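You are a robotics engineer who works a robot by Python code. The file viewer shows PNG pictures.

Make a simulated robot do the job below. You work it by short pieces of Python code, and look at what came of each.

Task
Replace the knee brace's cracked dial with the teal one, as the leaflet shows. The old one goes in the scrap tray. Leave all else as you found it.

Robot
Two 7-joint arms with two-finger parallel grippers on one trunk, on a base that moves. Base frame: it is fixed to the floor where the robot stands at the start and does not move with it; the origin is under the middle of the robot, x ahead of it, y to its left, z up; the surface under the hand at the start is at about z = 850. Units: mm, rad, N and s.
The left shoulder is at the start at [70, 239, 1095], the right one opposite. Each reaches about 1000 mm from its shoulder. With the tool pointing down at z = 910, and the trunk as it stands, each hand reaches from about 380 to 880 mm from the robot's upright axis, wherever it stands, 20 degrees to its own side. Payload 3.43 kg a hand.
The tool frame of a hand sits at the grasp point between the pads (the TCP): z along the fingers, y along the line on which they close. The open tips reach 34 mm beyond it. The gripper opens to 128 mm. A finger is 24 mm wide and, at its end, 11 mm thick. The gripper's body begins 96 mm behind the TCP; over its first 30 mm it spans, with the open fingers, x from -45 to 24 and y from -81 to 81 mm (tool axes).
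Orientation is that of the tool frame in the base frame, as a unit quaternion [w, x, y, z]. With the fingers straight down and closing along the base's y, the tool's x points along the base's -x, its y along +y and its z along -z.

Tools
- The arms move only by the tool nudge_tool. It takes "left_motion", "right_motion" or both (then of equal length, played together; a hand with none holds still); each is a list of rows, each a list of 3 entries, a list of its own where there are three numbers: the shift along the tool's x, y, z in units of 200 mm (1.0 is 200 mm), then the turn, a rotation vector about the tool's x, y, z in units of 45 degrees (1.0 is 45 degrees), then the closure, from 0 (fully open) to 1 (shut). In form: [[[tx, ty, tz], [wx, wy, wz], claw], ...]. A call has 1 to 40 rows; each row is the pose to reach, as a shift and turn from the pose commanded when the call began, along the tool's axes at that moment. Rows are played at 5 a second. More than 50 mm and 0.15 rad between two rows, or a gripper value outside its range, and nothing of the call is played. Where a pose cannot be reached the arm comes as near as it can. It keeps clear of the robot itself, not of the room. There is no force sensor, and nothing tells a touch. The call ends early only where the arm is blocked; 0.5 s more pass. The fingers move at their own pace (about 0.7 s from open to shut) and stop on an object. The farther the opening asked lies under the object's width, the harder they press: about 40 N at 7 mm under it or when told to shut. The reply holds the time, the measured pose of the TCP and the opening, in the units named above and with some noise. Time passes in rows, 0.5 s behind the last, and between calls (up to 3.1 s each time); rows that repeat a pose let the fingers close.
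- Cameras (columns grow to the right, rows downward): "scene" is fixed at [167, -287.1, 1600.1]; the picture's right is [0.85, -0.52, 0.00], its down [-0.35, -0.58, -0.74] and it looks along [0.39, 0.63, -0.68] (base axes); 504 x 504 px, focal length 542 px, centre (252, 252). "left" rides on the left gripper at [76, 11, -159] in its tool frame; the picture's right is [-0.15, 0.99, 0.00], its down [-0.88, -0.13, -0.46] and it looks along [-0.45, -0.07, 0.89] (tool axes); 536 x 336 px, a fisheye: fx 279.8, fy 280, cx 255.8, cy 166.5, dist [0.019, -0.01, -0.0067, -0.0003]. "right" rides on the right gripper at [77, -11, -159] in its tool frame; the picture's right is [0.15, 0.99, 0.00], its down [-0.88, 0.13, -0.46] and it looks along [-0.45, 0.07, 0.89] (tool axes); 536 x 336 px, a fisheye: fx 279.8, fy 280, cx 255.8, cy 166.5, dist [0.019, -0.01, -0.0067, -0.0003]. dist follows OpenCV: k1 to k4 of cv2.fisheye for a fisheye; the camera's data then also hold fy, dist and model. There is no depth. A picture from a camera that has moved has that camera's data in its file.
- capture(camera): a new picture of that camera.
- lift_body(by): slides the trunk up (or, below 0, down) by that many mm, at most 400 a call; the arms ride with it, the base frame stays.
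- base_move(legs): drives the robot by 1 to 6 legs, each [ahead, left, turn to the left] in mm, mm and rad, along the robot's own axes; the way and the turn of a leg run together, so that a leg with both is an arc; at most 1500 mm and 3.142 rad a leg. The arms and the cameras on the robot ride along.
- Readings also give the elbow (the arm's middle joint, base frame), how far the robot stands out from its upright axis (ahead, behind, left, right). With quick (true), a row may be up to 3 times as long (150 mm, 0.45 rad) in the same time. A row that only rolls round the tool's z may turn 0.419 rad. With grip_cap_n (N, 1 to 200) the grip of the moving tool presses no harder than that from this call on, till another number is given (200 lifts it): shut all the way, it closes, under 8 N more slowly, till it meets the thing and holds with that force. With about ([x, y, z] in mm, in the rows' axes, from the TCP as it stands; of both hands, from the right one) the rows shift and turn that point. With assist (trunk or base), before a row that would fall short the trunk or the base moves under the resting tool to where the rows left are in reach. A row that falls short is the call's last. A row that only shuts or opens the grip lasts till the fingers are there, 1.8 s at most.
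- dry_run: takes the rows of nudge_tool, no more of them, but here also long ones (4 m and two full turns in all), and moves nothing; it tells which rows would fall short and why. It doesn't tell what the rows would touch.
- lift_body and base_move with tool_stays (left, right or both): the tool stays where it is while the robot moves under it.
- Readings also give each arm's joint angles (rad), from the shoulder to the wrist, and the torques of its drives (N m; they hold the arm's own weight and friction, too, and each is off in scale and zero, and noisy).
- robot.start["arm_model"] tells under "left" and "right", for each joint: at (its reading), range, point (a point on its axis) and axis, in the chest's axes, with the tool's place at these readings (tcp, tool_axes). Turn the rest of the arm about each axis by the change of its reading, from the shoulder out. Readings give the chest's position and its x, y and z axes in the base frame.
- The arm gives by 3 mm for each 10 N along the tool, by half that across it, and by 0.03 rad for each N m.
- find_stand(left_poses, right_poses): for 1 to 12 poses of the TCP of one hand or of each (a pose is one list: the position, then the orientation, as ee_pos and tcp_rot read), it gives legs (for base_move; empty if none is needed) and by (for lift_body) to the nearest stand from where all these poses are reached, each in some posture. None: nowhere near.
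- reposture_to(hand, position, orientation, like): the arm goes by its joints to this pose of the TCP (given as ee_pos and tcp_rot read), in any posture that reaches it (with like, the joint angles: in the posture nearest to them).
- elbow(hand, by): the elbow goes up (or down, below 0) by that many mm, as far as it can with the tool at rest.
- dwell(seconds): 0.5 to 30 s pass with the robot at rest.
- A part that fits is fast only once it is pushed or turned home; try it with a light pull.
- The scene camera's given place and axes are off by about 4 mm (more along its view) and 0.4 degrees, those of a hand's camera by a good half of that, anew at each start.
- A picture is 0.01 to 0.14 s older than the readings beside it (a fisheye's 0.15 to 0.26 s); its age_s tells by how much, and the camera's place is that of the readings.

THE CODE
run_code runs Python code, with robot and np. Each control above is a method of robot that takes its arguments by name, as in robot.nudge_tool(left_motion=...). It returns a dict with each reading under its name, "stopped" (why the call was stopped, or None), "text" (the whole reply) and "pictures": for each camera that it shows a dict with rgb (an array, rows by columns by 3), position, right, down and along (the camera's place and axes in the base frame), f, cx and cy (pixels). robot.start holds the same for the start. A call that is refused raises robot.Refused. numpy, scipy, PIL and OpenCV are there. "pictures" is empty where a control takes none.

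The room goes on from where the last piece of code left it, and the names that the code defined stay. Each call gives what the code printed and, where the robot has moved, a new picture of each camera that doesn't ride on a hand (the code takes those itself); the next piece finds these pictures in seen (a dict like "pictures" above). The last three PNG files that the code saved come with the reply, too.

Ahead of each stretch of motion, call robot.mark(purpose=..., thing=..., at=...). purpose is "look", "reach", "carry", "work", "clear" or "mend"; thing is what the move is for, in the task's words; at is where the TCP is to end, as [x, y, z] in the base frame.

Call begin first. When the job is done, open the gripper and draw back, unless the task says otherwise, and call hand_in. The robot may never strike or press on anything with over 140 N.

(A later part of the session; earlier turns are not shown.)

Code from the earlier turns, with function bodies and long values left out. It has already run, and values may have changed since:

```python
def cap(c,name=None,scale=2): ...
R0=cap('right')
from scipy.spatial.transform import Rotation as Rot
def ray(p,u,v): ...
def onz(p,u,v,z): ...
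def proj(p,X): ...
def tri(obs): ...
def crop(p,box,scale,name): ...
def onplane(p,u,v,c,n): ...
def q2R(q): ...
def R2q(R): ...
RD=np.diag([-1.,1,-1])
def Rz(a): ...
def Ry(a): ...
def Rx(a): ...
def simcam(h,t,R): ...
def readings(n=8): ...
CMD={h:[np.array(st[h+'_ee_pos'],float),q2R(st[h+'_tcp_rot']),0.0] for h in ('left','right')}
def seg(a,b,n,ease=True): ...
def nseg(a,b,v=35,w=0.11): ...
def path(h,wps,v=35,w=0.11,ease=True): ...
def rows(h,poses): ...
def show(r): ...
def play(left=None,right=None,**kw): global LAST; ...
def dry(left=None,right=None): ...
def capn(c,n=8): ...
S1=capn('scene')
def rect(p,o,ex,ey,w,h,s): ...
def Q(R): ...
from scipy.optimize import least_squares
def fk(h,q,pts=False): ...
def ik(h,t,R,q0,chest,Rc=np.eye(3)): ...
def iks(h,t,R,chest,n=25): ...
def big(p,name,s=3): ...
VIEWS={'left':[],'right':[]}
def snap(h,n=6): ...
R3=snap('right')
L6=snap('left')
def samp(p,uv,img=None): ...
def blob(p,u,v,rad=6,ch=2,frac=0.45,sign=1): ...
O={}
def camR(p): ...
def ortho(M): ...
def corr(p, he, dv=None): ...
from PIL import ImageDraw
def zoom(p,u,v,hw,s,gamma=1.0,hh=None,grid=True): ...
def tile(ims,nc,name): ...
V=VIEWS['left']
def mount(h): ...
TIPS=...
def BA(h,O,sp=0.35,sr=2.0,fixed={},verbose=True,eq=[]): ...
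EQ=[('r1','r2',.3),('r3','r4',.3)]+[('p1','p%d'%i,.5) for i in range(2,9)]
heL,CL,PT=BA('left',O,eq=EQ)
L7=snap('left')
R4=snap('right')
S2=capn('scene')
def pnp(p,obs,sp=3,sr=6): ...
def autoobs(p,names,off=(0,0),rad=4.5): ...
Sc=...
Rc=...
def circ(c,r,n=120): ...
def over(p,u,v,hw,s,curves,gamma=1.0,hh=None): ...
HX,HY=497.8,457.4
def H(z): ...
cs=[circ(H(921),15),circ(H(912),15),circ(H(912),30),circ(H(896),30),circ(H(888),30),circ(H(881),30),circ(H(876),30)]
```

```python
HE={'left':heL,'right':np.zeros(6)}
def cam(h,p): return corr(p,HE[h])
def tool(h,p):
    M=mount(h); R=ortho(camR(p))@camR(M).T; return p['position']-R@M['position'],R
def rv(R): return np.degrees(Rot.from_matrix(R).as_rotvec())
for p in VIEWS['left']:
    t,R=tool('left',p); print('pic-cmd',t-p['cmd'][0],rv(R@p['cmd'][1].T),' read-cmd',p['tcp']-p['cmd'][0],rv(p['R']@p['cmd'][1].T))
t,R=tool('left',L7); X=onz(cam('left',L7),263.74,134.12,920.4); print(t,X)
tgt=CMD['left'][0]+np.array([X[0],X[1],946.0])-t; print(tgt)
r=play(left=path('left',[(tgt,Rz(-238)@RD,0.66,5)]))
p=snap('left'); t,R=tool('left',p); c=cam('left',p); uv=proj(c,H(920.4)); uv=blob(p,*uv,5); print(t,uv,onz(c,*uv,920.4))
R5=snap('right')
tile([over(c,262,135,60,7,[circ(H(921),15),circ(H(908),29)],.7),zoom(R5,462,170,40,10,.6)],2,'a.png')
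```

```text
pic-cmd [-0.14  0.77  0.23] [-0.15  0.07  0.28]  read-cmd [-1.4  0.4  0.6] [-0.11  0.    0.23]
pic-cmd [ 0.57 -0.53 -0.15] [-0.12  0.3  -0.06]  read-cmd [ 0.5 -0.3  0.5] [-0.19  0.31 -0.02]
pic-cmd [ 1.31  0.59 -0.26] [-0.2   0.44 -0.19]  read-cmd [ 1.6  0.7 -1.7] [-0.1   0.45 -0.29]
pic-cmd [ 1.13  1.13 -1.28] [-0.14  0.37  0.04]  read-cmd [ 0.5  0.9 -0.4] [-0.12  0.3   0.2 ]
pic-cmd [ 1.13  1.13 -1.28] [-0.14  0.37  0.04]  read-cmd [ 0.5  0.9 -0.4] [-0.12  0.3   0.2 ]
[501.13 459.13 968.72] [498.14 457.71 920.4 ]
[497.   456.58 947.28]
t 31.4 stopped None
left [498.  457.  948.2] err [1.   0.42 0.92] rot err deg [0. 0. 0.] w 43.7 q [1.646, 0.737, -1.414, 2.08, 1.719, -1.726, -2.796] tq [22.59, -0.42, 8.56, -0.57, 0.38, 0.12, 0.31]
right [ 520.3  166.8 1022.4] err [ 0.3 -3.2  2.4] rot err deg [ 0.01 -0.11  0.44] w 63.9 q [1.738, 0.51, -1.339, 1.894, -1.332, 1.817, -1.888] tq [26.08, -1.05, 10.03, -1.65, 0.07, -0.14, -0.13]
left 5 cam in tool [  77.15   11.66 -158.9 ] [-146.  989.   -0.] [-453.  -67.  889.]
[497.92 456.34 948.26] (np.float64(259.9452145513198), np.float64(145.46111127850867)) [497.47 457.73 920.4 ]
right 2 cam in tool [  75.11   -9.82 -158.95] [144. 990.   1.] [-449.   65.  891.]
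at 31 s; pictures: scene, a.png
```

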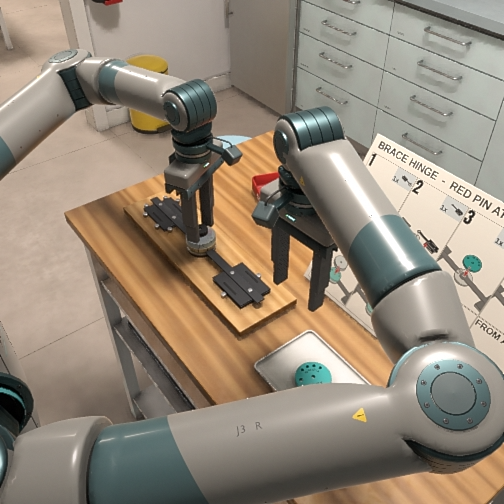

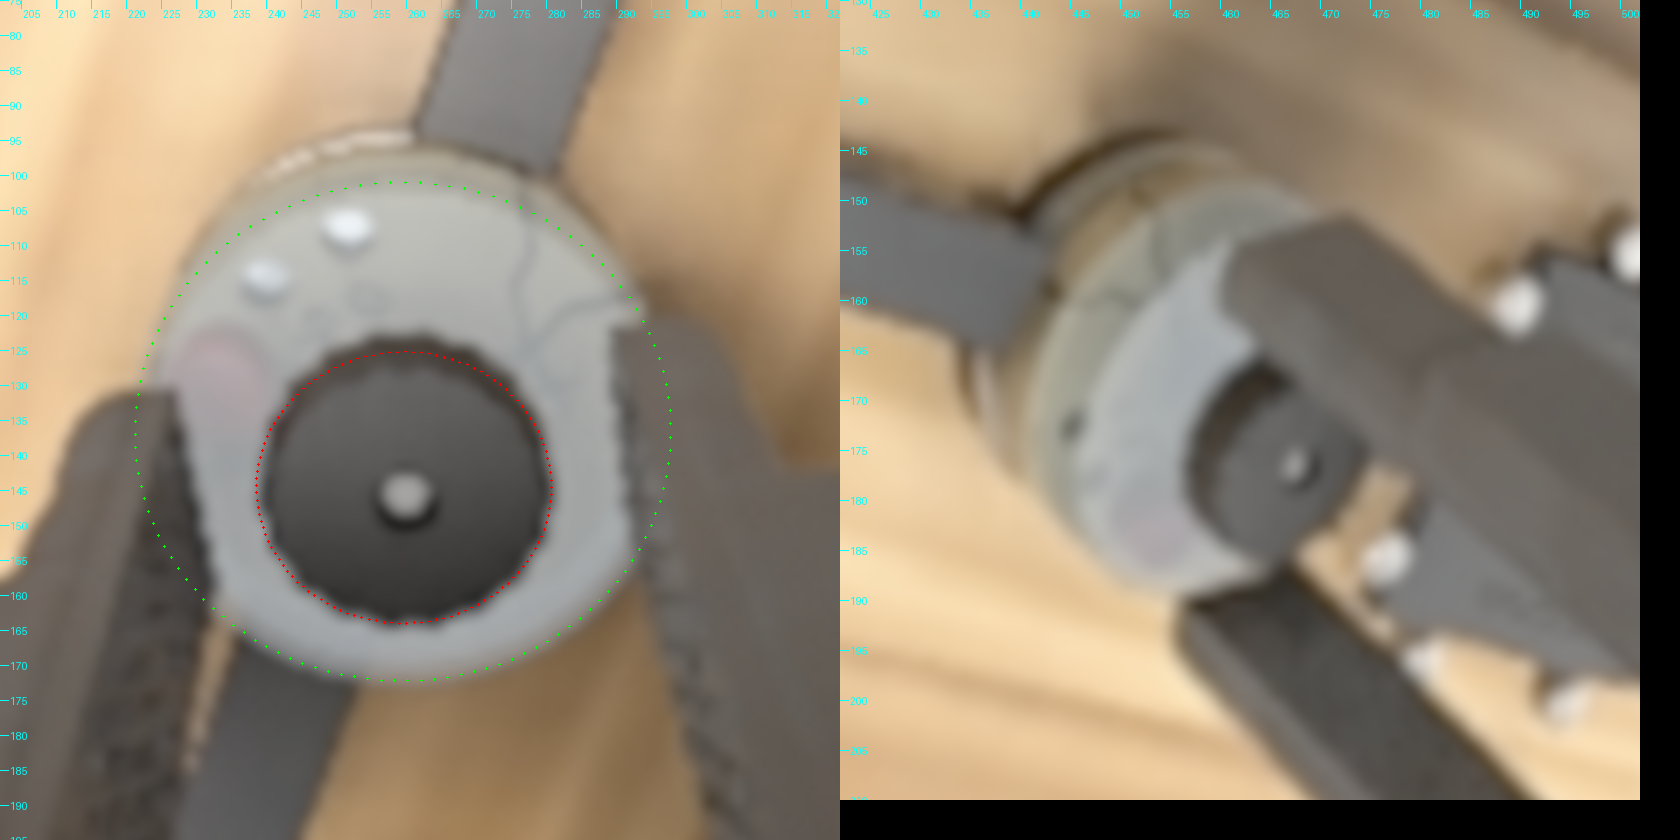

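```python
YAW={'left':-238.0}
def helix(h,dyaw,dz,claw,step=21,dxy=(0,0)):
    t,R,c=CMD[h]; n=int(np.ceil(abs(dyaw)/step))+1; out=[]
    w=np.ones(n); w[0]=w[-1]=.5; s=np.cumsum(w)/w.sum()
    for si in s: out.append([t+np.array([dxy[0],dxy[1],dz])*si,Rz(dyaw*si)@R,claw])
    YAW[h]=YAW.get(h,0)+dyaw
    return out
def grip(h,c,n=1):
    t,R,_=CMD[h]; return [[t.copy(),R.copy(),c] for _ in range(n)]
t0=CMD['left'][0]+np.array([-0.3,1.0,-2.0]); Rr=CMD['left'][1]
robot.mark(purpose='work',thing='nut',at=[497.8,457.4,946])
r=play(left=[[t0,Rr,0.7],[t0,Rr,1.0],[t0,Rr,1.0],[t0,Rr,1.0]])
pg=snap('left'); Rg=snap('right')
r=play(left=helix('left',153,0,1.0,step=17))
p=snap('left'); R6=snap('right')
def studpos(p,z=920.4):
    t,R=tool('left',p); c=cam('left',p); uv=proj(c,H(z)); uv=blob(p,*uv,5); X=onz(c,*uv,z); print('tcp',t,'uv',np.array(uv),'stud',X,'d',X-t); return X,t
studpos(pg); studpos(p)
tile([zoom(pg,262,135,45,9,.7),zoom(p,262,135,45,9,.7),zoom(Rg,462,170,30,13,.6),zoom(R6,462,170,30,13,.6)],2,'a.png')
```

```text
t 32.5 stopped None
left [498.1 457.4 948. ] err [ 1.4  -0.18  2.72] rot err deg [0. 0. 0.] w 29.5 q [1.644, 0.738, -1.414, 2.08, 1.719, -1.726, -2.8] tq [20.83, -1.13, 7.31, -1.56, 0.05, -0.24, 0.27]
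right [ 520.2  166.4 1022.4] err [ 0.2 -3.6  2.4] rot err deg [ 0.12 -0.1   0.44] w 63.9 q [1.738, 0.51, -1.339, 1.892, -1.332, 1.817, -1.888] tq [26.42, -0.25, 9.5, -2.17, 0.03, 0.0, -0.17]
left 6 cam in tool [  77.12   11.52 -158.9 ] [-146.  989.   -1.] [-452.  -66.  889.]
right 3 cam in tool [  75.08   -9.51 -158.88] [144. 990.   2.] [-449.   63.  891.]
t 35.0 stopped None
left [497.  457.7 948. ] err [0.3  0.12 2.72] rot err deg [ 0.    0.   -0.38] w 29.5 q [1.772, 0.747, -1.569, 2.08, 1.763, -1.618, -0.155] tq [20.42, -3.45, 7.0, -0.33, 0.09, 1.18, 0.35]
right [ 520.1  167.1 1022.5] err [ 0.1 -2.9  2.5] rot err deg [ 0.01 -0.11  0.44] w 63.9 q [1.742, 0.508, -1.337, 1.888, -1.328, 1.82, -1.89] tq [26.46, -1.06, 9.36, -2.86, 0.07, -0.08, -0.06]
left 7 cam in tool [  75.77   12.14 -160.3 ] [-143.  990.   -1.] [-452.  -65.  890.]
right 4 cam in tool [  75.11   -9.82 -158.85] [144. 990.   1.] [-449.   65.  891.]
tcp [498.08 456.7  948.  ] uv [260.5  145.28] stud [497.37 457.69 920.4 ] d [ -0.71   0.98 -27.6 ]
tcp [498.27 457.07 949.37] uv [260.24 145.02] stud [498.27 455.52 920.4 ] d [ -0.    -1.55 -28.97]
at 35 s; pictures: scene, a.png
```

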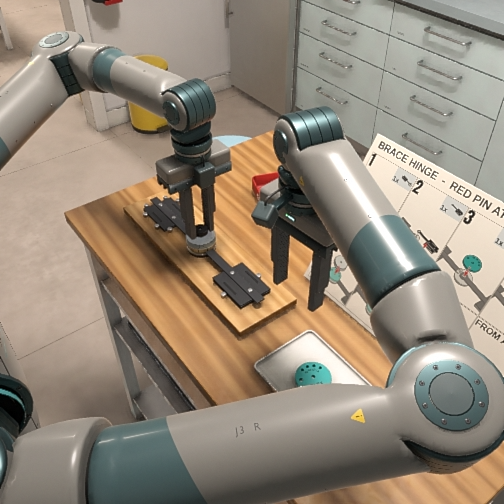

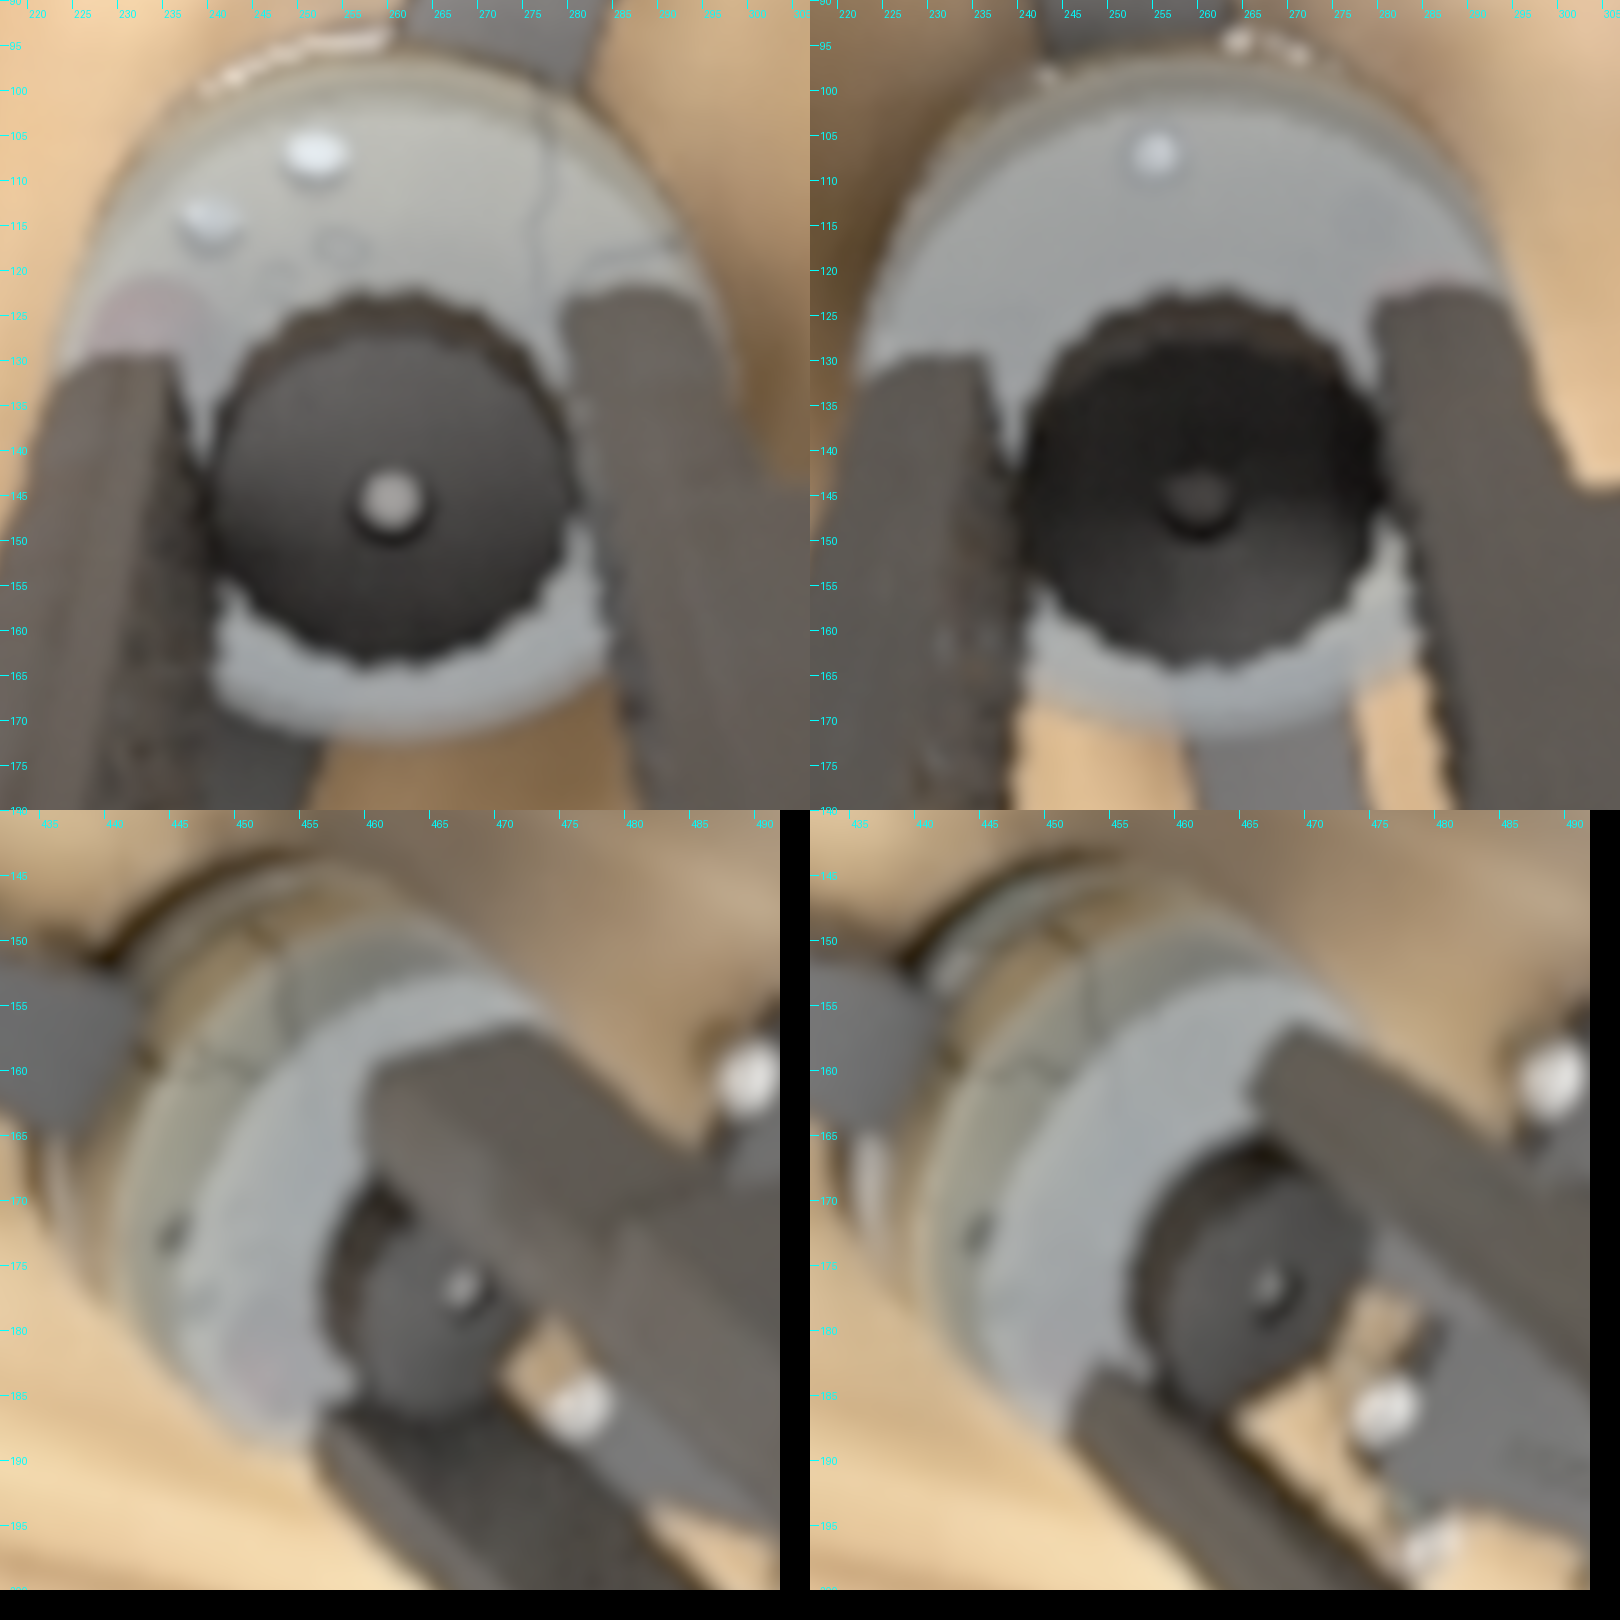

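```python
pa=p
r=play(left=helix('left',165,4.0,1.0,step=18,dxy=(0.3,0)),quick=True)
p=snap('left'); R7=snap('right'); studpos(p)
def rivs(p):
    c=cam('left',p); out=[]
    for n_ in ('r1','r2','r3','r4'):
        uv=proj(c,PT[n_])
        if 8<uv[0]<528 and 8<uv[1]<200:
            b=blob(p,*uv,7); out.append((n_,onz(c,*b,PT[n_][2])-PT[n_]))
    print(out)
rivs(p)
tile([zoom(pa,262,135,45,9,.7),zoom(p,262,135,45,9,.7),zoom(R3,462,170,30,13,.6),zoom(R7,462,170,30,13,.6)],2,'a.png')
```

```text
t 37.7 stopped None
left [497.8 457.4 947.7] err [ 0.8  -0.18 -1.58] rot err deg [-0.07  0.09  0.02] w 29.5 q [1.922, 0.735, -1.759, 2.079, 1.819, -1.489, 2.702] tq [23.7, -3.04, 8.84, -1.73, 0.41, 0.15, 0.33]
right [ 520.5  167.  1022.5] err [ 0.5 -3.   2.5] rot err deg [ 0.01 -0.11  0.44] w 63.9 q [1.744, 0.508, -1.335, 1.888, -1.326, 1.822, -1.89] tq [26.63, -2.08, 10.02, -1.81, 0.14, -0.01, -0.19]
left 8 cam in tool [  77.61   11.17 -159.87] [-146.  989.    0.] [-451.  -67.  890.]
right 5 cam in tool [  75.09   -9.72 -158.95] [144. 990.   1.] [-449.   65.  891.]
tcp [497.69 456.11 948.58] uv [260.35 140.68] stud [496.86 454.07 920.4 ] d [ -0.82  -2.04 -28.18]
[('r2', array([ 3.22, -0.4 ,  0.  ]))]
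at 38 s; pictures: scene, a.png
```

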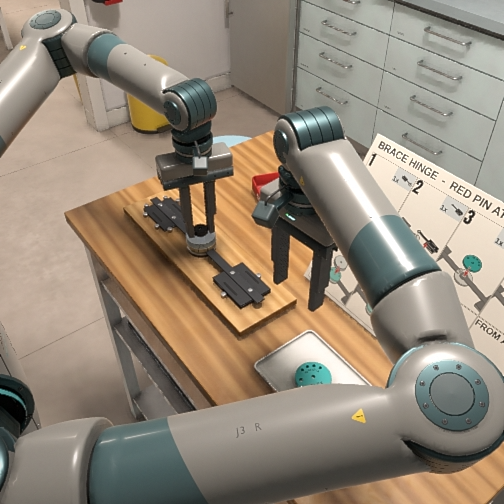

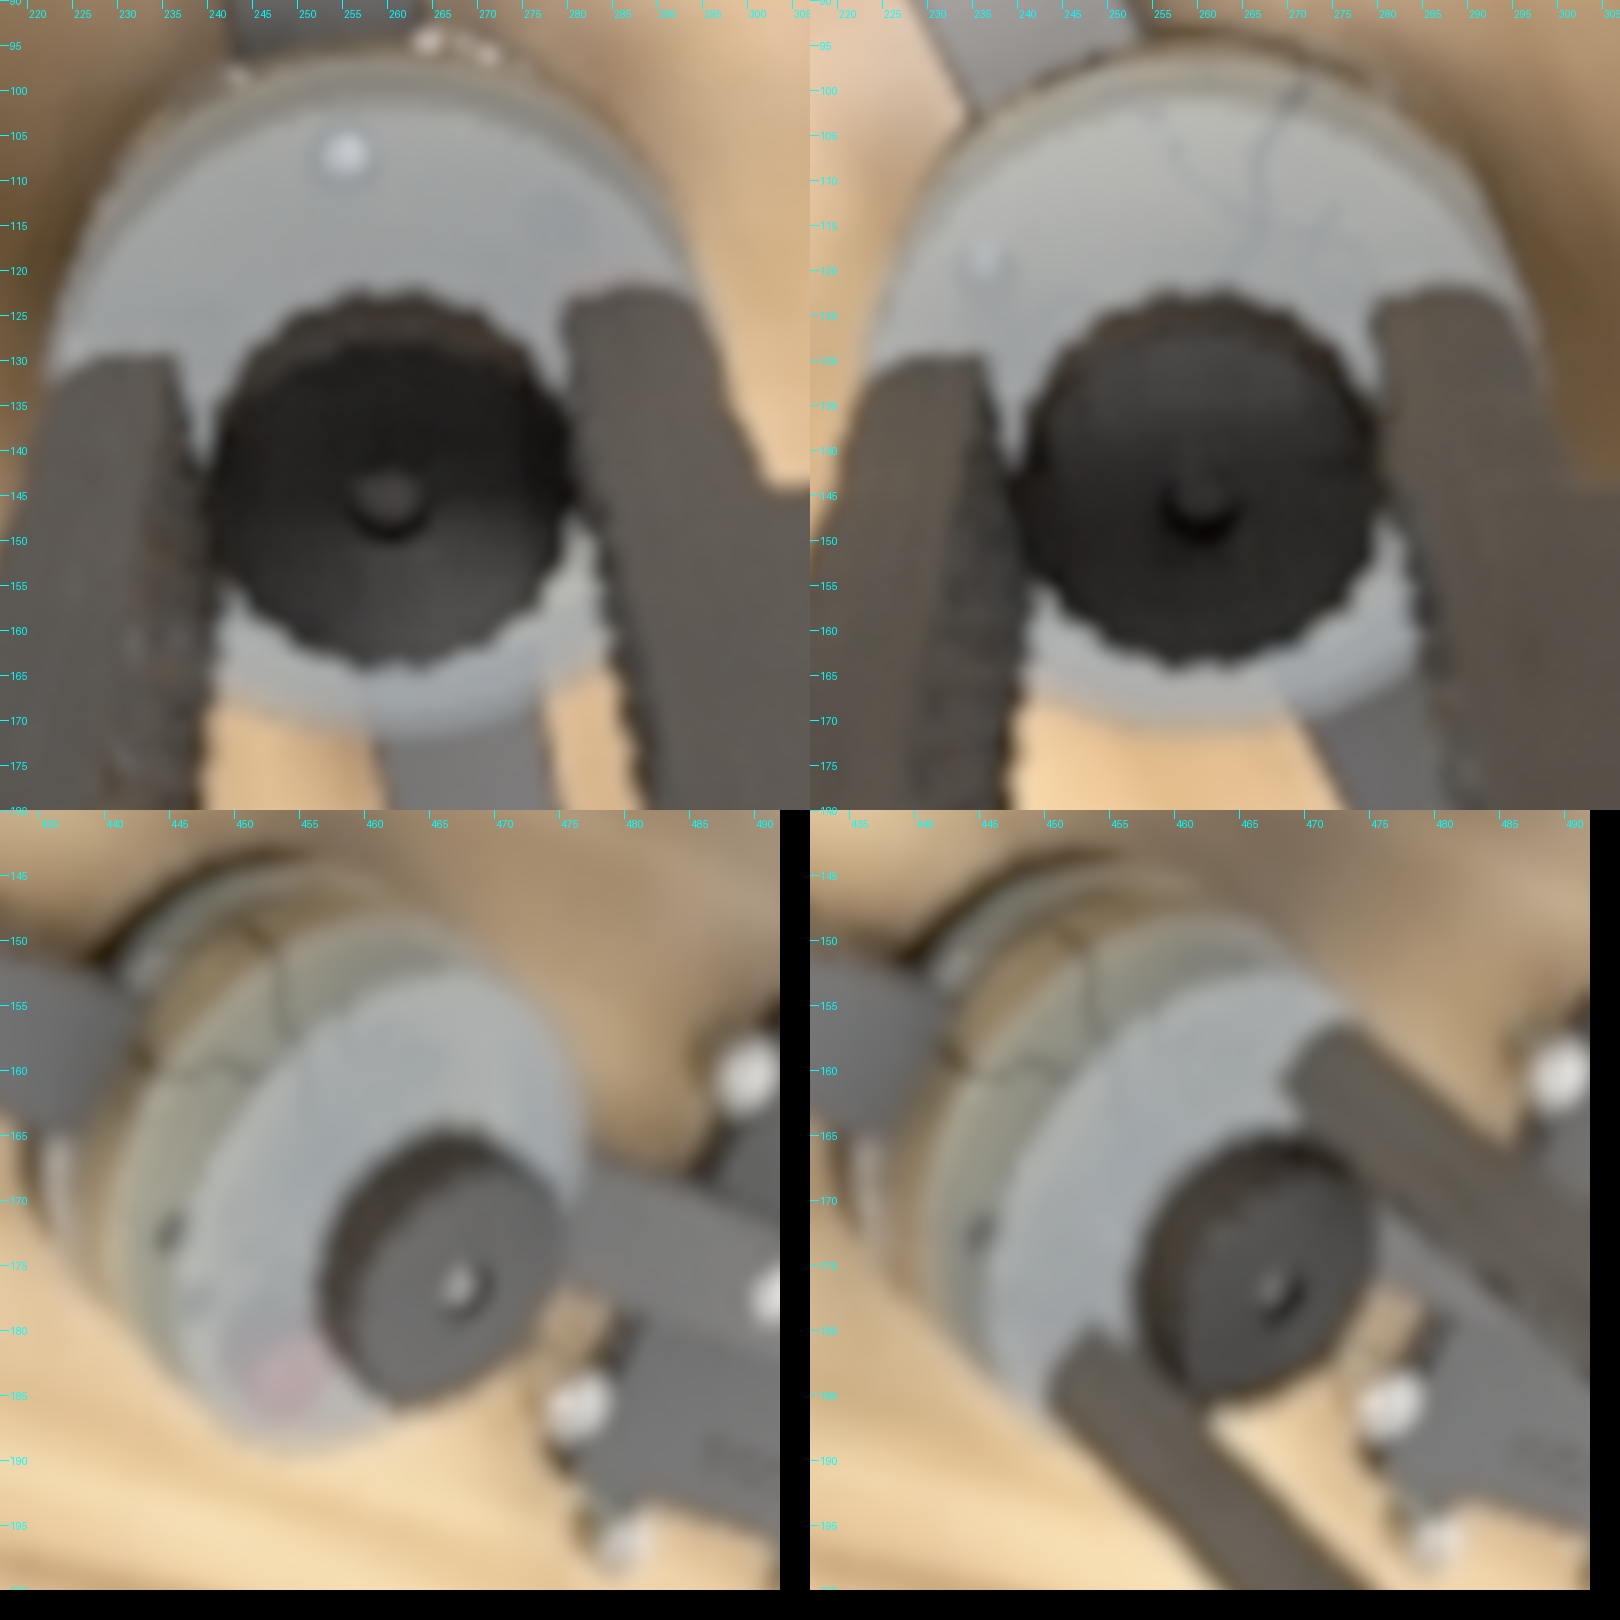

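```python
def nutz(p):
    # lower rim of the nut against the cover, in the resting right camera
    g=p['f32'].mean(2); out=[]
    for a in np.radians(np.arange(-125,-54,3)):
        zs=np.arange(902,930,.1); X=np.stack([HX+14.6*np.cos(a)+0*zs,HY+14.6*np.sin(a)+0*zs,zs],1)
        w=samp(p,proj(Rc,X),g); hi=w[:30].mean(); lo=w.min(); i=np.argmax(w<(hi+lo)/2); out.append(zs[i])
    return round(float(np.median(out)),2),round(float(np.std(out)),2)
R8=snap('right')
print([nutz(q) for q in (R3,R4,R5,Rg,R6,R7,R8)])
TURN=318
def stroke(zrise,back=-326,fwd=326,zcmd=None,bias=2.5):
    global TURN
    t,R,_=CMD['left']; z0=zcmd
    ps=grip('left',0.68,1)
    sv=CMD['left']; CMD['left']=ps[-1]; hp=helix('left',back,z0-t[2],0.68,step=22); CMD['left']=sv
    ps+=hp; e=ps[-1]
    ps+=[[e[0],e[1],0.68],[e[0],e[1],1.0],[e[0],e[1],1.0]]
    CMD['left']=ps[-1]; hp=helix('left',fwd,bias,1.0,step=22); CMD['left']=sv
    ps+=hp; TURN+=fwd
    print(len(ps),'rows')
    return play(left=ps,quick=True)
r=stroke(1,back=-320,fwd=326,zcmd=947.5,bias=3.0)
p=snap('left'); q=snap('right'); print(TURN,nutz(q))
tile([zoom(p,262,135,45,9,.7),zoom(q,462,170,30,13,.6)],2,'a.png')
```

```text
right 6 cam in tool [  75.09   -9.72 -158.95] [144. 990.   1.] [-449.   65.  891.]
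[(912.85, 0.24), (913.0, 0.17), (913.2, 0.15), (913.3, 2.18), (912.95, 0.21), (913.75, 0.24), (913.75, 0.24)]
36 rows
t 45.9 stopped None
left [498.2 458.5 948.7] err [ 1.2   0.92 -1.8 ] rot err deg [ 0.01  0.32 -0.13] w 29.6 q [1.937, 0.733, -1.78, 2.073, 1.831, -1.478, 2.798] tq [24.42, -5.0, 9.8, -1.99, 0.41, 0.98, 0.37]
right [ 520.5  167.3 1022.5] err [ 0.5 -2.7  2.5] rot err deg [ 0.01 -0.11  0.44] w 63.9 q [1.744, 0.508, -1.335, 1.888, -1.326, 1.822, -1.89] tq [25.25, -1.31, 9.14, -1.49, 0.14, -0.12, -0.04]
left 9 cam in tool [  76.48   11.22 -160.22] [-143.  990.    1.] [-448.  -65.  892.]
right 7 cam in tool [  74.62   -9.4  -160.65] [147. 989.   0.] [-451.   66.  890.]
644 (915.05, 0.31)
at 46 s; pictures: scene, a.png
```

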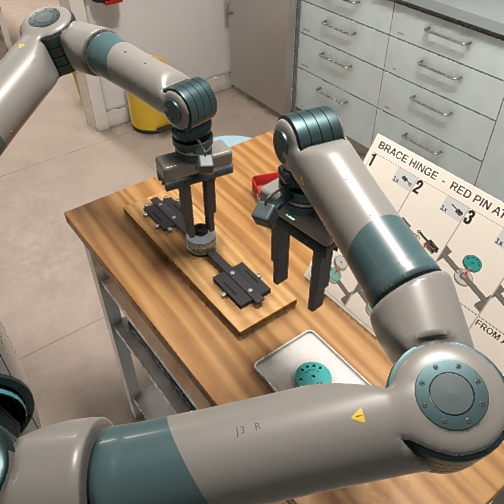

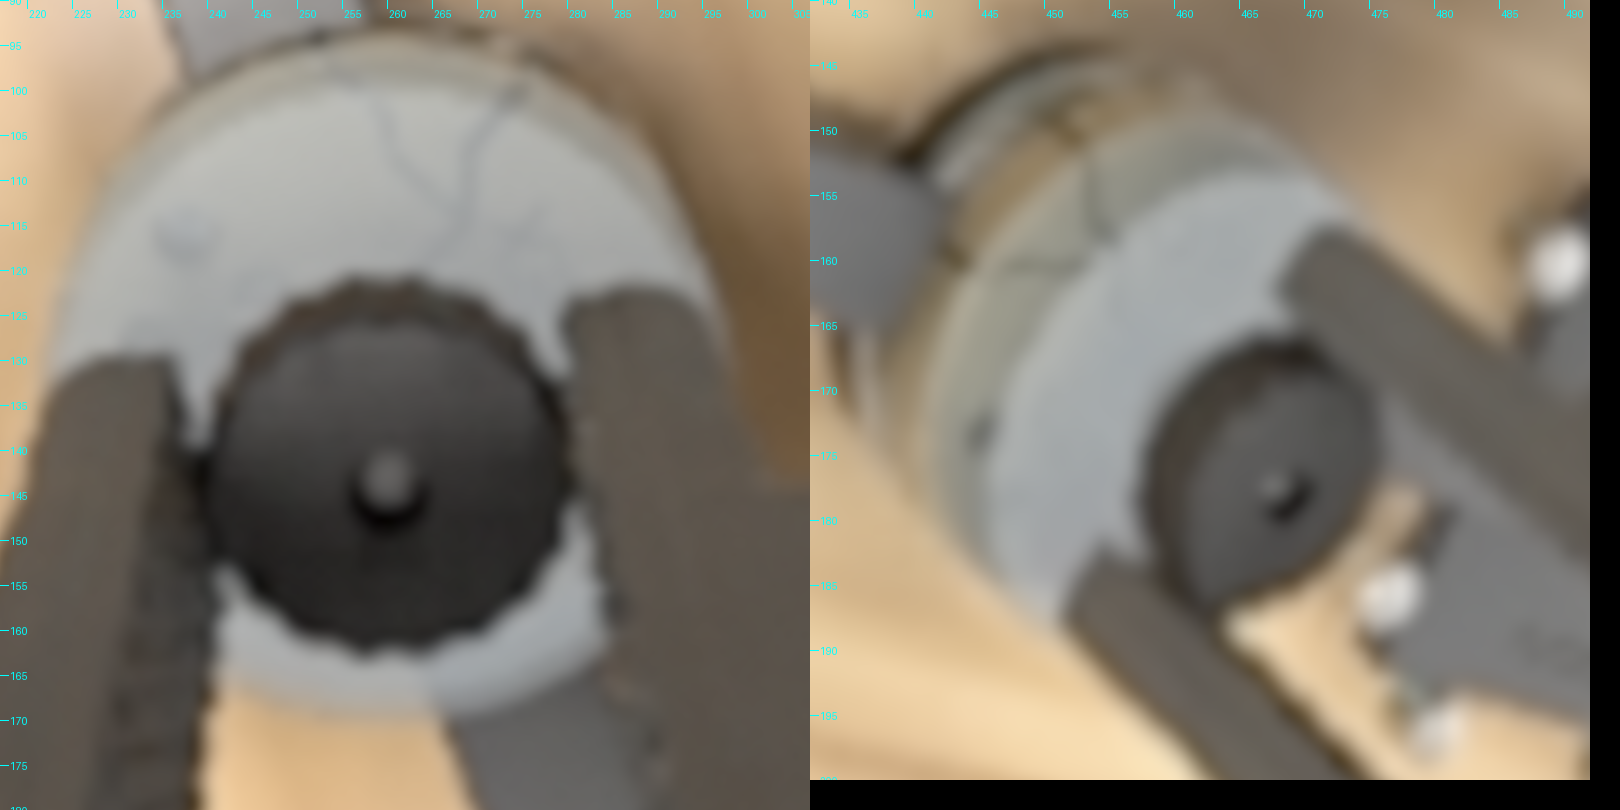

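```python
def edgez(p,r,z0,z1,angs,rise=True):
    g=p['f32'][...,2]; zs=np.arange(z0,z1,.1); W=[]
    for a in np.radians(angs):
        X=np.stack([HX+r*np.cos(a)+0*zs,HY+r*np.sin(a)+0*zs,zs],1); W.append(samp(p,proj(Rc,X),g))
    w=np.mean(W,0); d=np.gradient(w)*(1 if rise else -1); i=np.argmax(d); m=d>0.6*d[i]
    return round(float((zs[m]*d[m]).sum()/d[m].sum()),2)
def stat(q): 
    a=edgez(q,14.6,908,924,np.arange(-125,-70,2),False); b=edgez(q,29,902,912,np.arange(-150,-90,2)); return a,b,round(a-b,2)
print([stat(q) for q in VIEWS['right']])
r=stroke(1,back=-326,fwd=326,zcmd=948.3,bias=2.7)
p=snap('left'); q=snap('right'); print(TURN,nutz(q),stat(q))
tile([zoom(p,262,135,45,9,.7),zoom(q,462,170,30,13,.6)],2,'a.png')
```

```text
[(912.82, 907.36, 5.46), (913.1, 907.4, 5.7), (913.26, 906.96, 6.3), (913.21, 907.68, 5.53), (913.1, 907.3, 5.8), (913.76, 907.43, 6.33), (913.76, 907.43, 6.33), (915.27, 908.49, 6.78)]
36 rows
t 54.2 stopped None
left [497.3 458.9 951.1] err [0.3  1.32 0.1 ] rot err deg [-0.32  0.01  0.11] w 29.0 q [1.93, 0.74, -1.77, 2.08, 1.82, -1.48, 2.801] tq [22.16, -4.23, 8.63, -1.62, 0.43, 0.13, 0.38]
right [ 520.5  166.9 1022.4] err [ 0.5 -3.1  2.4] rot err deg [ 0.01 -0.11  0.44] w 63.9 q [1.742, 0.508, -1.337, 1.89, -1.328, 1.819, -1.888] tq [25.97, -2.36, 9.94, -0.25, 0.0, -0.09, -0.1]
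left 10 cam in tool [  77.85   11.38 -158.76] [-149.  989.   -1.] [-451.  -67.  890.]
right 8 cam in tool [  74.74   -9.48 -160.75] [147. 989.  -0.] [-451.   67.  890.]
970 (918.2, 0.52) (918.53, 909.7, 8.83)
at 54 s; pictures: scene, a.png
```

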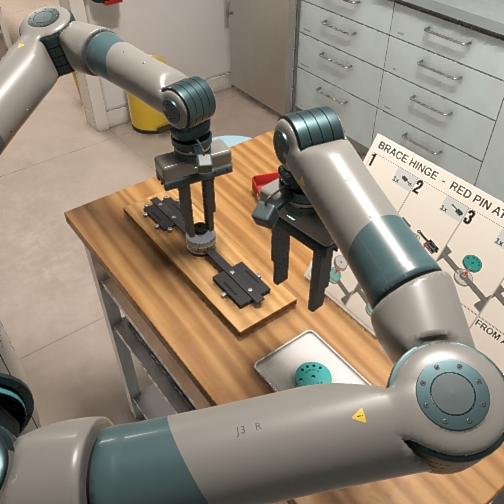

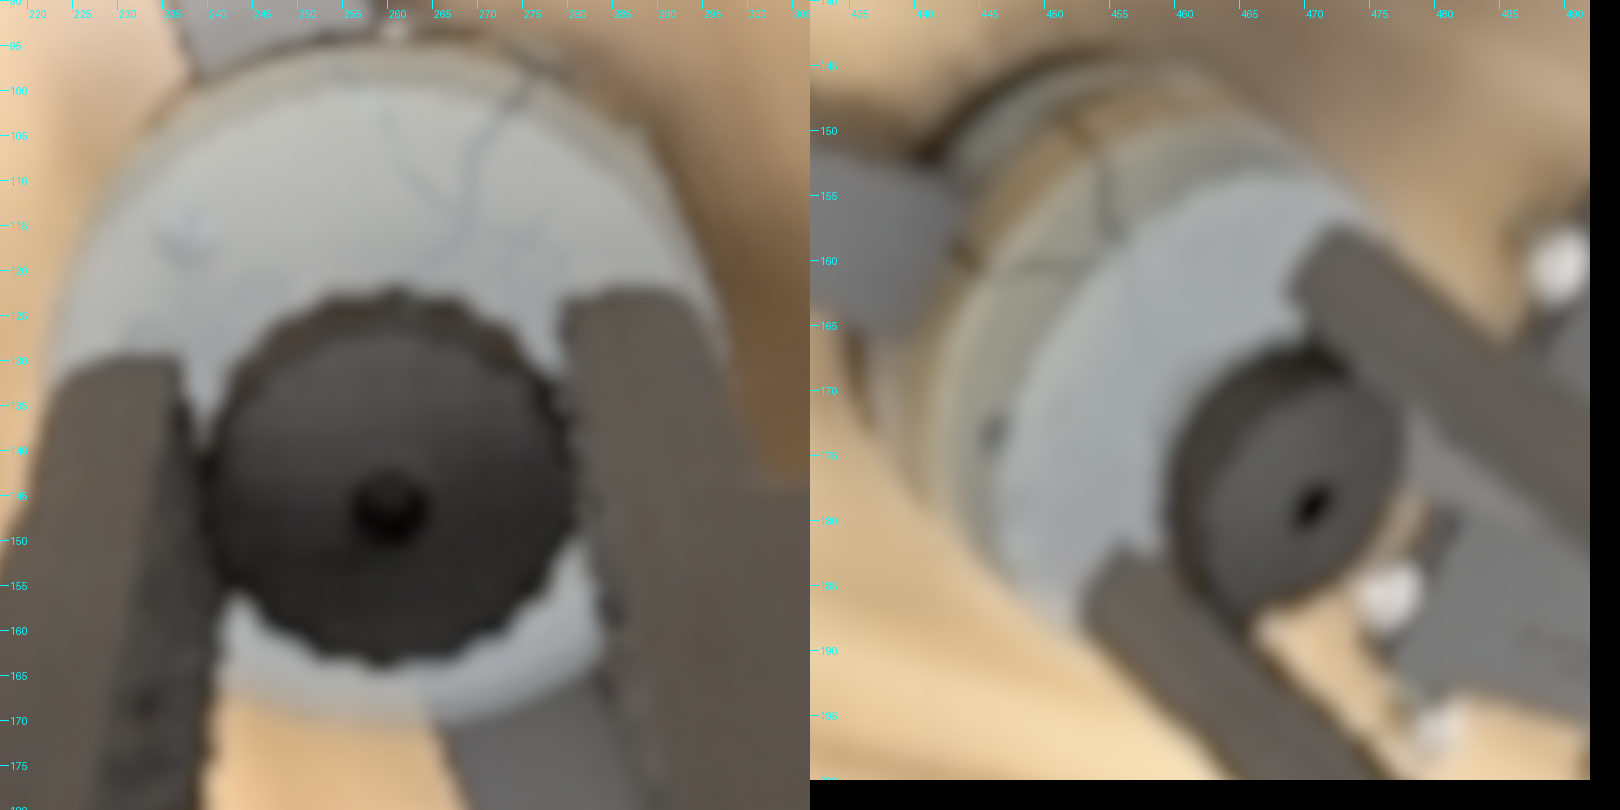

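```python
t,R,c=CMD['left']
r=play(left=path('left',[(t+[0,-0.5,4.5],R,1.0,3)]))
p=snap('left'); q2=snap('right'); print(stat(q),stat(q2),edgez(q2,14.6,912,930,np.arange(-125,-70,2),False))
tile([zoom(p,262,135,45,9,.7),zoom(q2,462,170,30,13,.6)],2,'a.png')
```

```text
t 55.0 stopped None
left [497.4 459.7 954.3] err [ 0.4   2.62 -1.2 ] rot err deg [-0.32  0.17 -0.05] w 29.0 q [1.936, 0.742, -1.765, 2.079, 1.829, -1.485, 2.798] tq [24.22, -4.7, 9.85, -2.95, 0.39, 0.58, 0.28]
right [ 520.5  167.3 1022.4] err [ 0.5 -2.7  2.4] rot err deg [ 0.01 -0.11  0.44] w 63.9 q [1.742, 0.508, -1.337, 1.892, -1.328, 1.819, -1.888] tq [25.57, -1.55, 9.93, -1.46, 0.01, -0.1, 0.01]
left 11 cam in tool [  76.75   12.2  -160.83] [-145.  989.    2.] [-450.  -68.  891.]
right 9 cam in tool [  74.74   -9.48 -160.75] [147. 989.   0.] [-451.   67.  890.]
(918.53, 909.7, 8.83) (921.52, 911.49, 10.03) 921.52
at 55 s; pictures: scene, a.png
```

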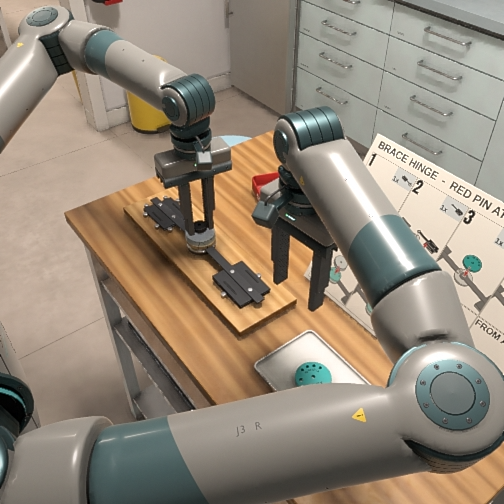

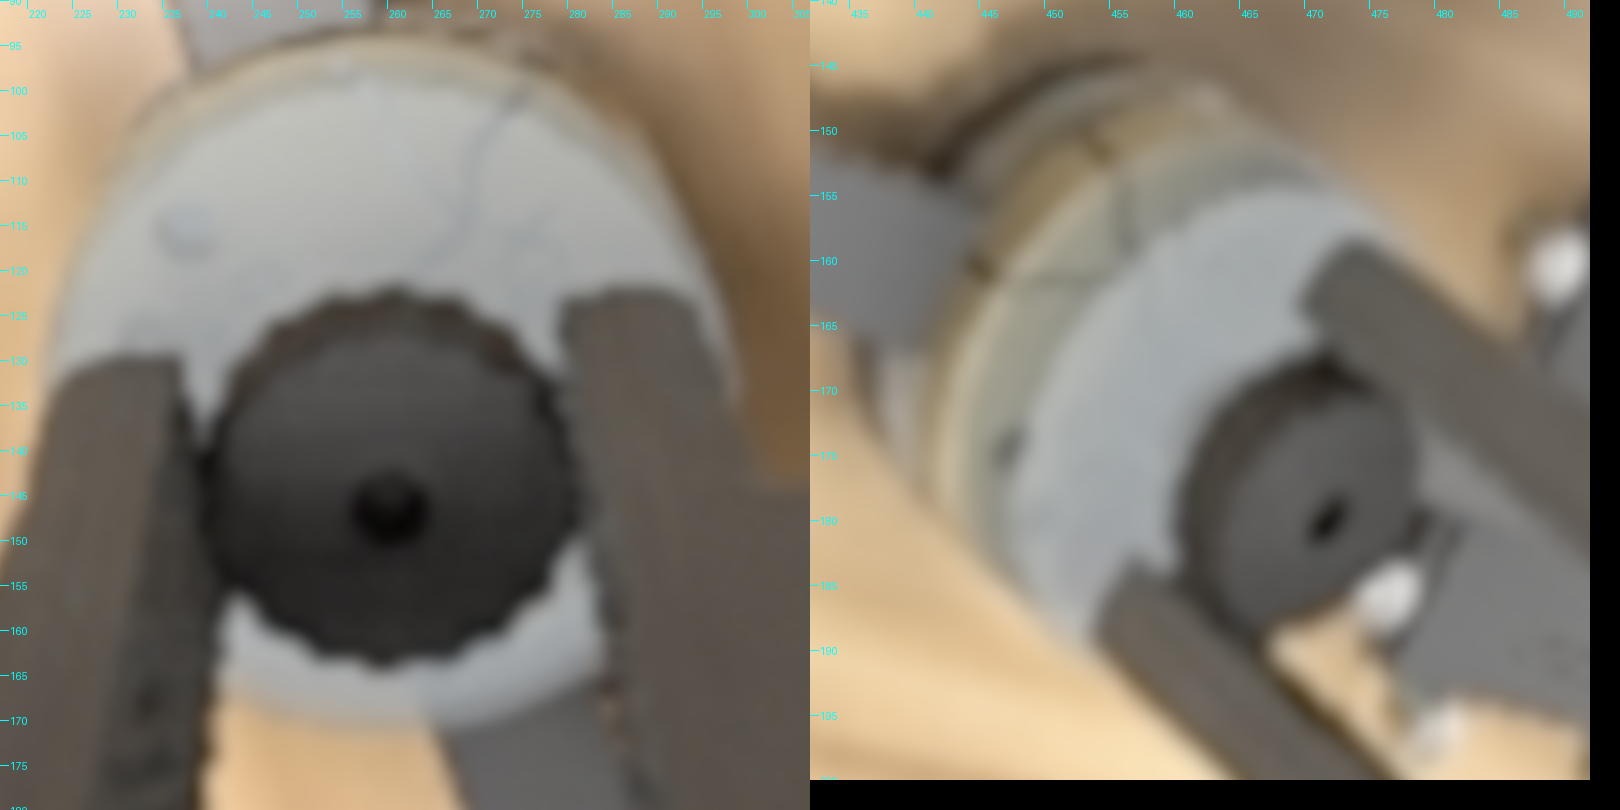

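```python
def gapL(p):
    # left camera: far rim of the cover minus far rim of the nut, px
    g=p['f32']; vs=np.arange(155,180,.1); out=[]
    W=np.mean([samp(p,np.stack([u+0*vs,vs],1)) for u in np.arange(254,268,1.)],0)
    b=W[:,2]; i=np.argmax(np.gradient(b)[:130]); 
    br=W[:,2]-W[:,0]; j=i+15+np.argmin(np.gradient(b)[i+15:])
    return round(vs[i],2),round(vs[j],2),round(vs[j]-vs[i],2)
print([gapL(VIEWS['left'][k]) for k in range(5,12)])
t,R,c=CMD['left']
r=play(left=path('left',[(np.array([497.2,457.2,949.0]),R,1.0,3)]))
r=stroke(1,back=-326,fwd=326,zcmd=949.0,bias=2.4)
p=snap('left'); q=snap('right'); print(TURN,stat(q),gapL(p))
tile([zoom(p,262,135,45,9,.7),zoom(q,462,170,30,13,.6)],2,'a.png')
```

```text
[(np.float64(164.2), np.float64(172.2), np.float64(8.0)), (np.float64(163.9), np.float64(171.9), np.float64(8.0)), (np.float64(164.0), np.float64(171.7), np.float64(7.7)), (np.float64(163.9), np.float64(169.9), np.float64(6.0)), (np.float64(162.6), np.float64(168.8), np.float64(6.2)), (np.float64(163.9), np.float64(169.9), np.float64(6.0)), (np.float64(163.8), np.float64(170.0), np.float64(6.2))]
t 56.2 stopped None
left [498.1 458.1 948.8] err [ 0.9  0.9 -0.2] rot err deg [ 0.08 -0.08  0.03] w 29.0 q [1.927, 0.737, -1.772, 2.08, 1.817, -1.482, 2.805] tq [21.78, -3.3, 8.97, -2.17, 0.41, 0.09, 0.35]
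right [ 520.4  166.6 1022.3] err [ 0.4 -3.4  2.3] rot err deg [ 0.12 -0.1   0.44] w 63.9 q [1.742, 0.508, -1.337, 1.892, -1.328, 1.819, -1.888] tq [25.49, -0.94, 9.32, -1.39, 0.13, -0.07, -0.07]
36 rows
t 64.6 stopped None
left [497.6 456.9 950.3] err [ 0.4 -0.3 -1.1] rot err deg [-0.16  0.17 -0.13] w 27.7 q [1.939, 0.733, -1.778, 2.079, 1.829, -1.477, 2.801] tq [23.22, -3.18, 9.57, -2.41, 0.44, 0.04, 0.26]
right [ 520.5  166.8 1022.4] err [ 0.5 -3.2  2.4] rot err deg [ 0.01 -0.11  0.44] w 63.9 q [1.744, 0.508, -1.335, 1.888, -1.326, 1.82, -1.89] tq [27.47, -1.18, 9.33, -1.36, 0.18, -0.1, 0.11]
left 12 cam in tool [  77.7    12.   -159.44] [-146.  989.    1.] [-450.  -67.  890.]
right 10 cam in tool [  74.59   -9.21 -159.25] [144. 990.   2.] [-450.   64.  891.]
1296 (917.06, 908.03, 9.03) (np.float64(164.7), np.float64(170.0), np.float64(5.3))
at 65 s; pictures: scene, a.png
```

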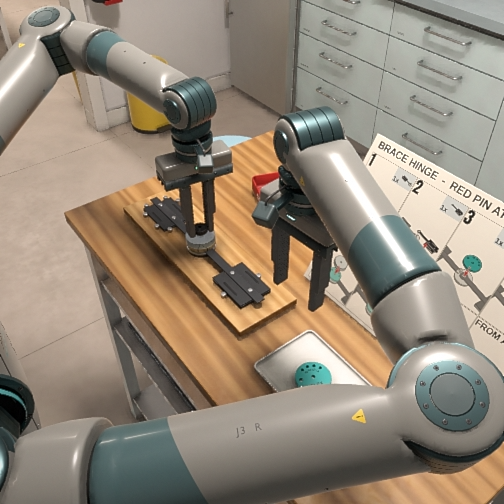

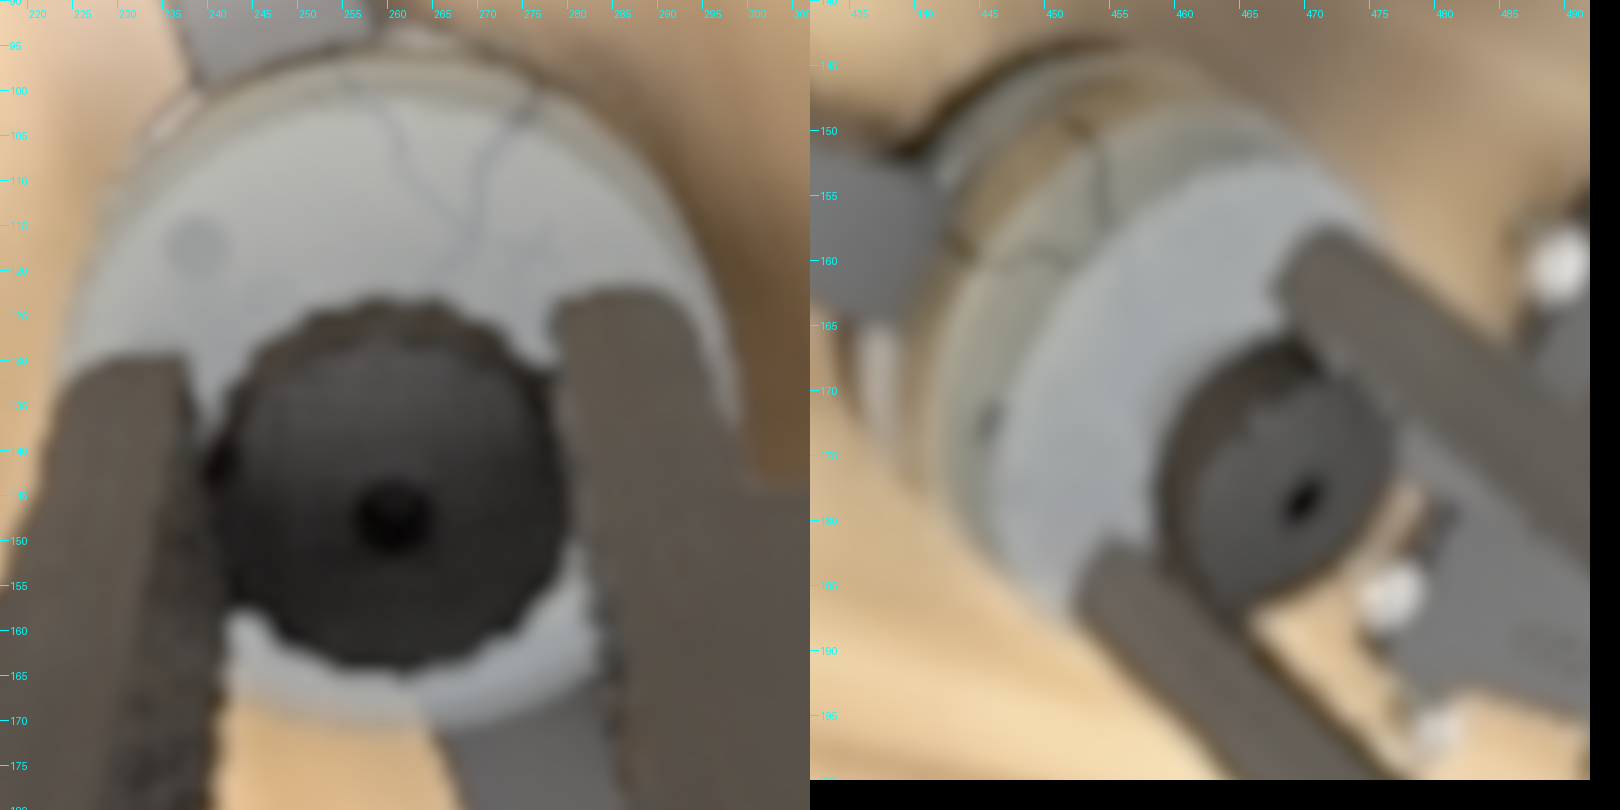

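```python
def stat(q): 
    a=edgez(q,14.6,909,930,np.arange(-125,-70,2),False); b=edgez(q,29,903,min(915,a+1),np.arange(-150,-95,2)); return a,b,round(a-b,2)
print([stat(q) for q in VIEWS['right']])
r=stroke(1,back=-326,fwd=326,zcmd=949.5,bias=3.5)
p=snap('left'); q=snap('right'); print(TURN,stat(q),gapL(p))
tile([zoom(p,262,135,45,9,.7),zoom(q,462,170,30,13,.6)],2,'a.png')
```

```text
[(912.82, 907.43, 5.39), (913.1, 907.4, 5.7), (913.26, 906.92, 6.34), (913.21, 907.69, 5.52), (913.1, 907.31, 5.79), (913.76, 907.44, 6.32), (913.76, 907.44, 6.32), (915.27, 908.53, 6.74), (918.53, 909.71, 8.82), (921.52, 912.7, 8.82), (917.06, 908.03, 9.03)]
36 rows
t 72.7 stopped None
left [497.3 456.7 953. ] err [ 0.1 -0.5  0. ] rot err deg [ 0.01  0.16 -0.13] w 29.1 q [1.937, 0.731, -1.768, 2.075, 1.833, -1.487, 2.801] tq [22.35, -4.7, 8.98, -1.46, 0.41, 0.21, 0.32]
right [ 520.4  166.8 1022.4] err [ 0.4 -3.2  2.4] rot err deg [ 0.01 -0.11  0.44] w 63.9 q [1.744, 0.508, -1.337, 1.888, -1.326, 1.82, -1.89] tq [25.61, -0.61, 9.19, -1.54, 0.02, -0.09, -0.04]
left 13 cam in tool [  75.91   10.11 -160.16] [-145.  990.    1.] [-452.  -67.  890.]
right 11 cam in tool [  74.59   -9.21 -159.15] [144. 990.   2.] [-450.   64.  891.]
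1622 (919.7, 907.35, 12.35) (np.float64(164.5), np.float64(167.9), np.float64(3.4))
at 73 s; pictures: scene, a.png
```

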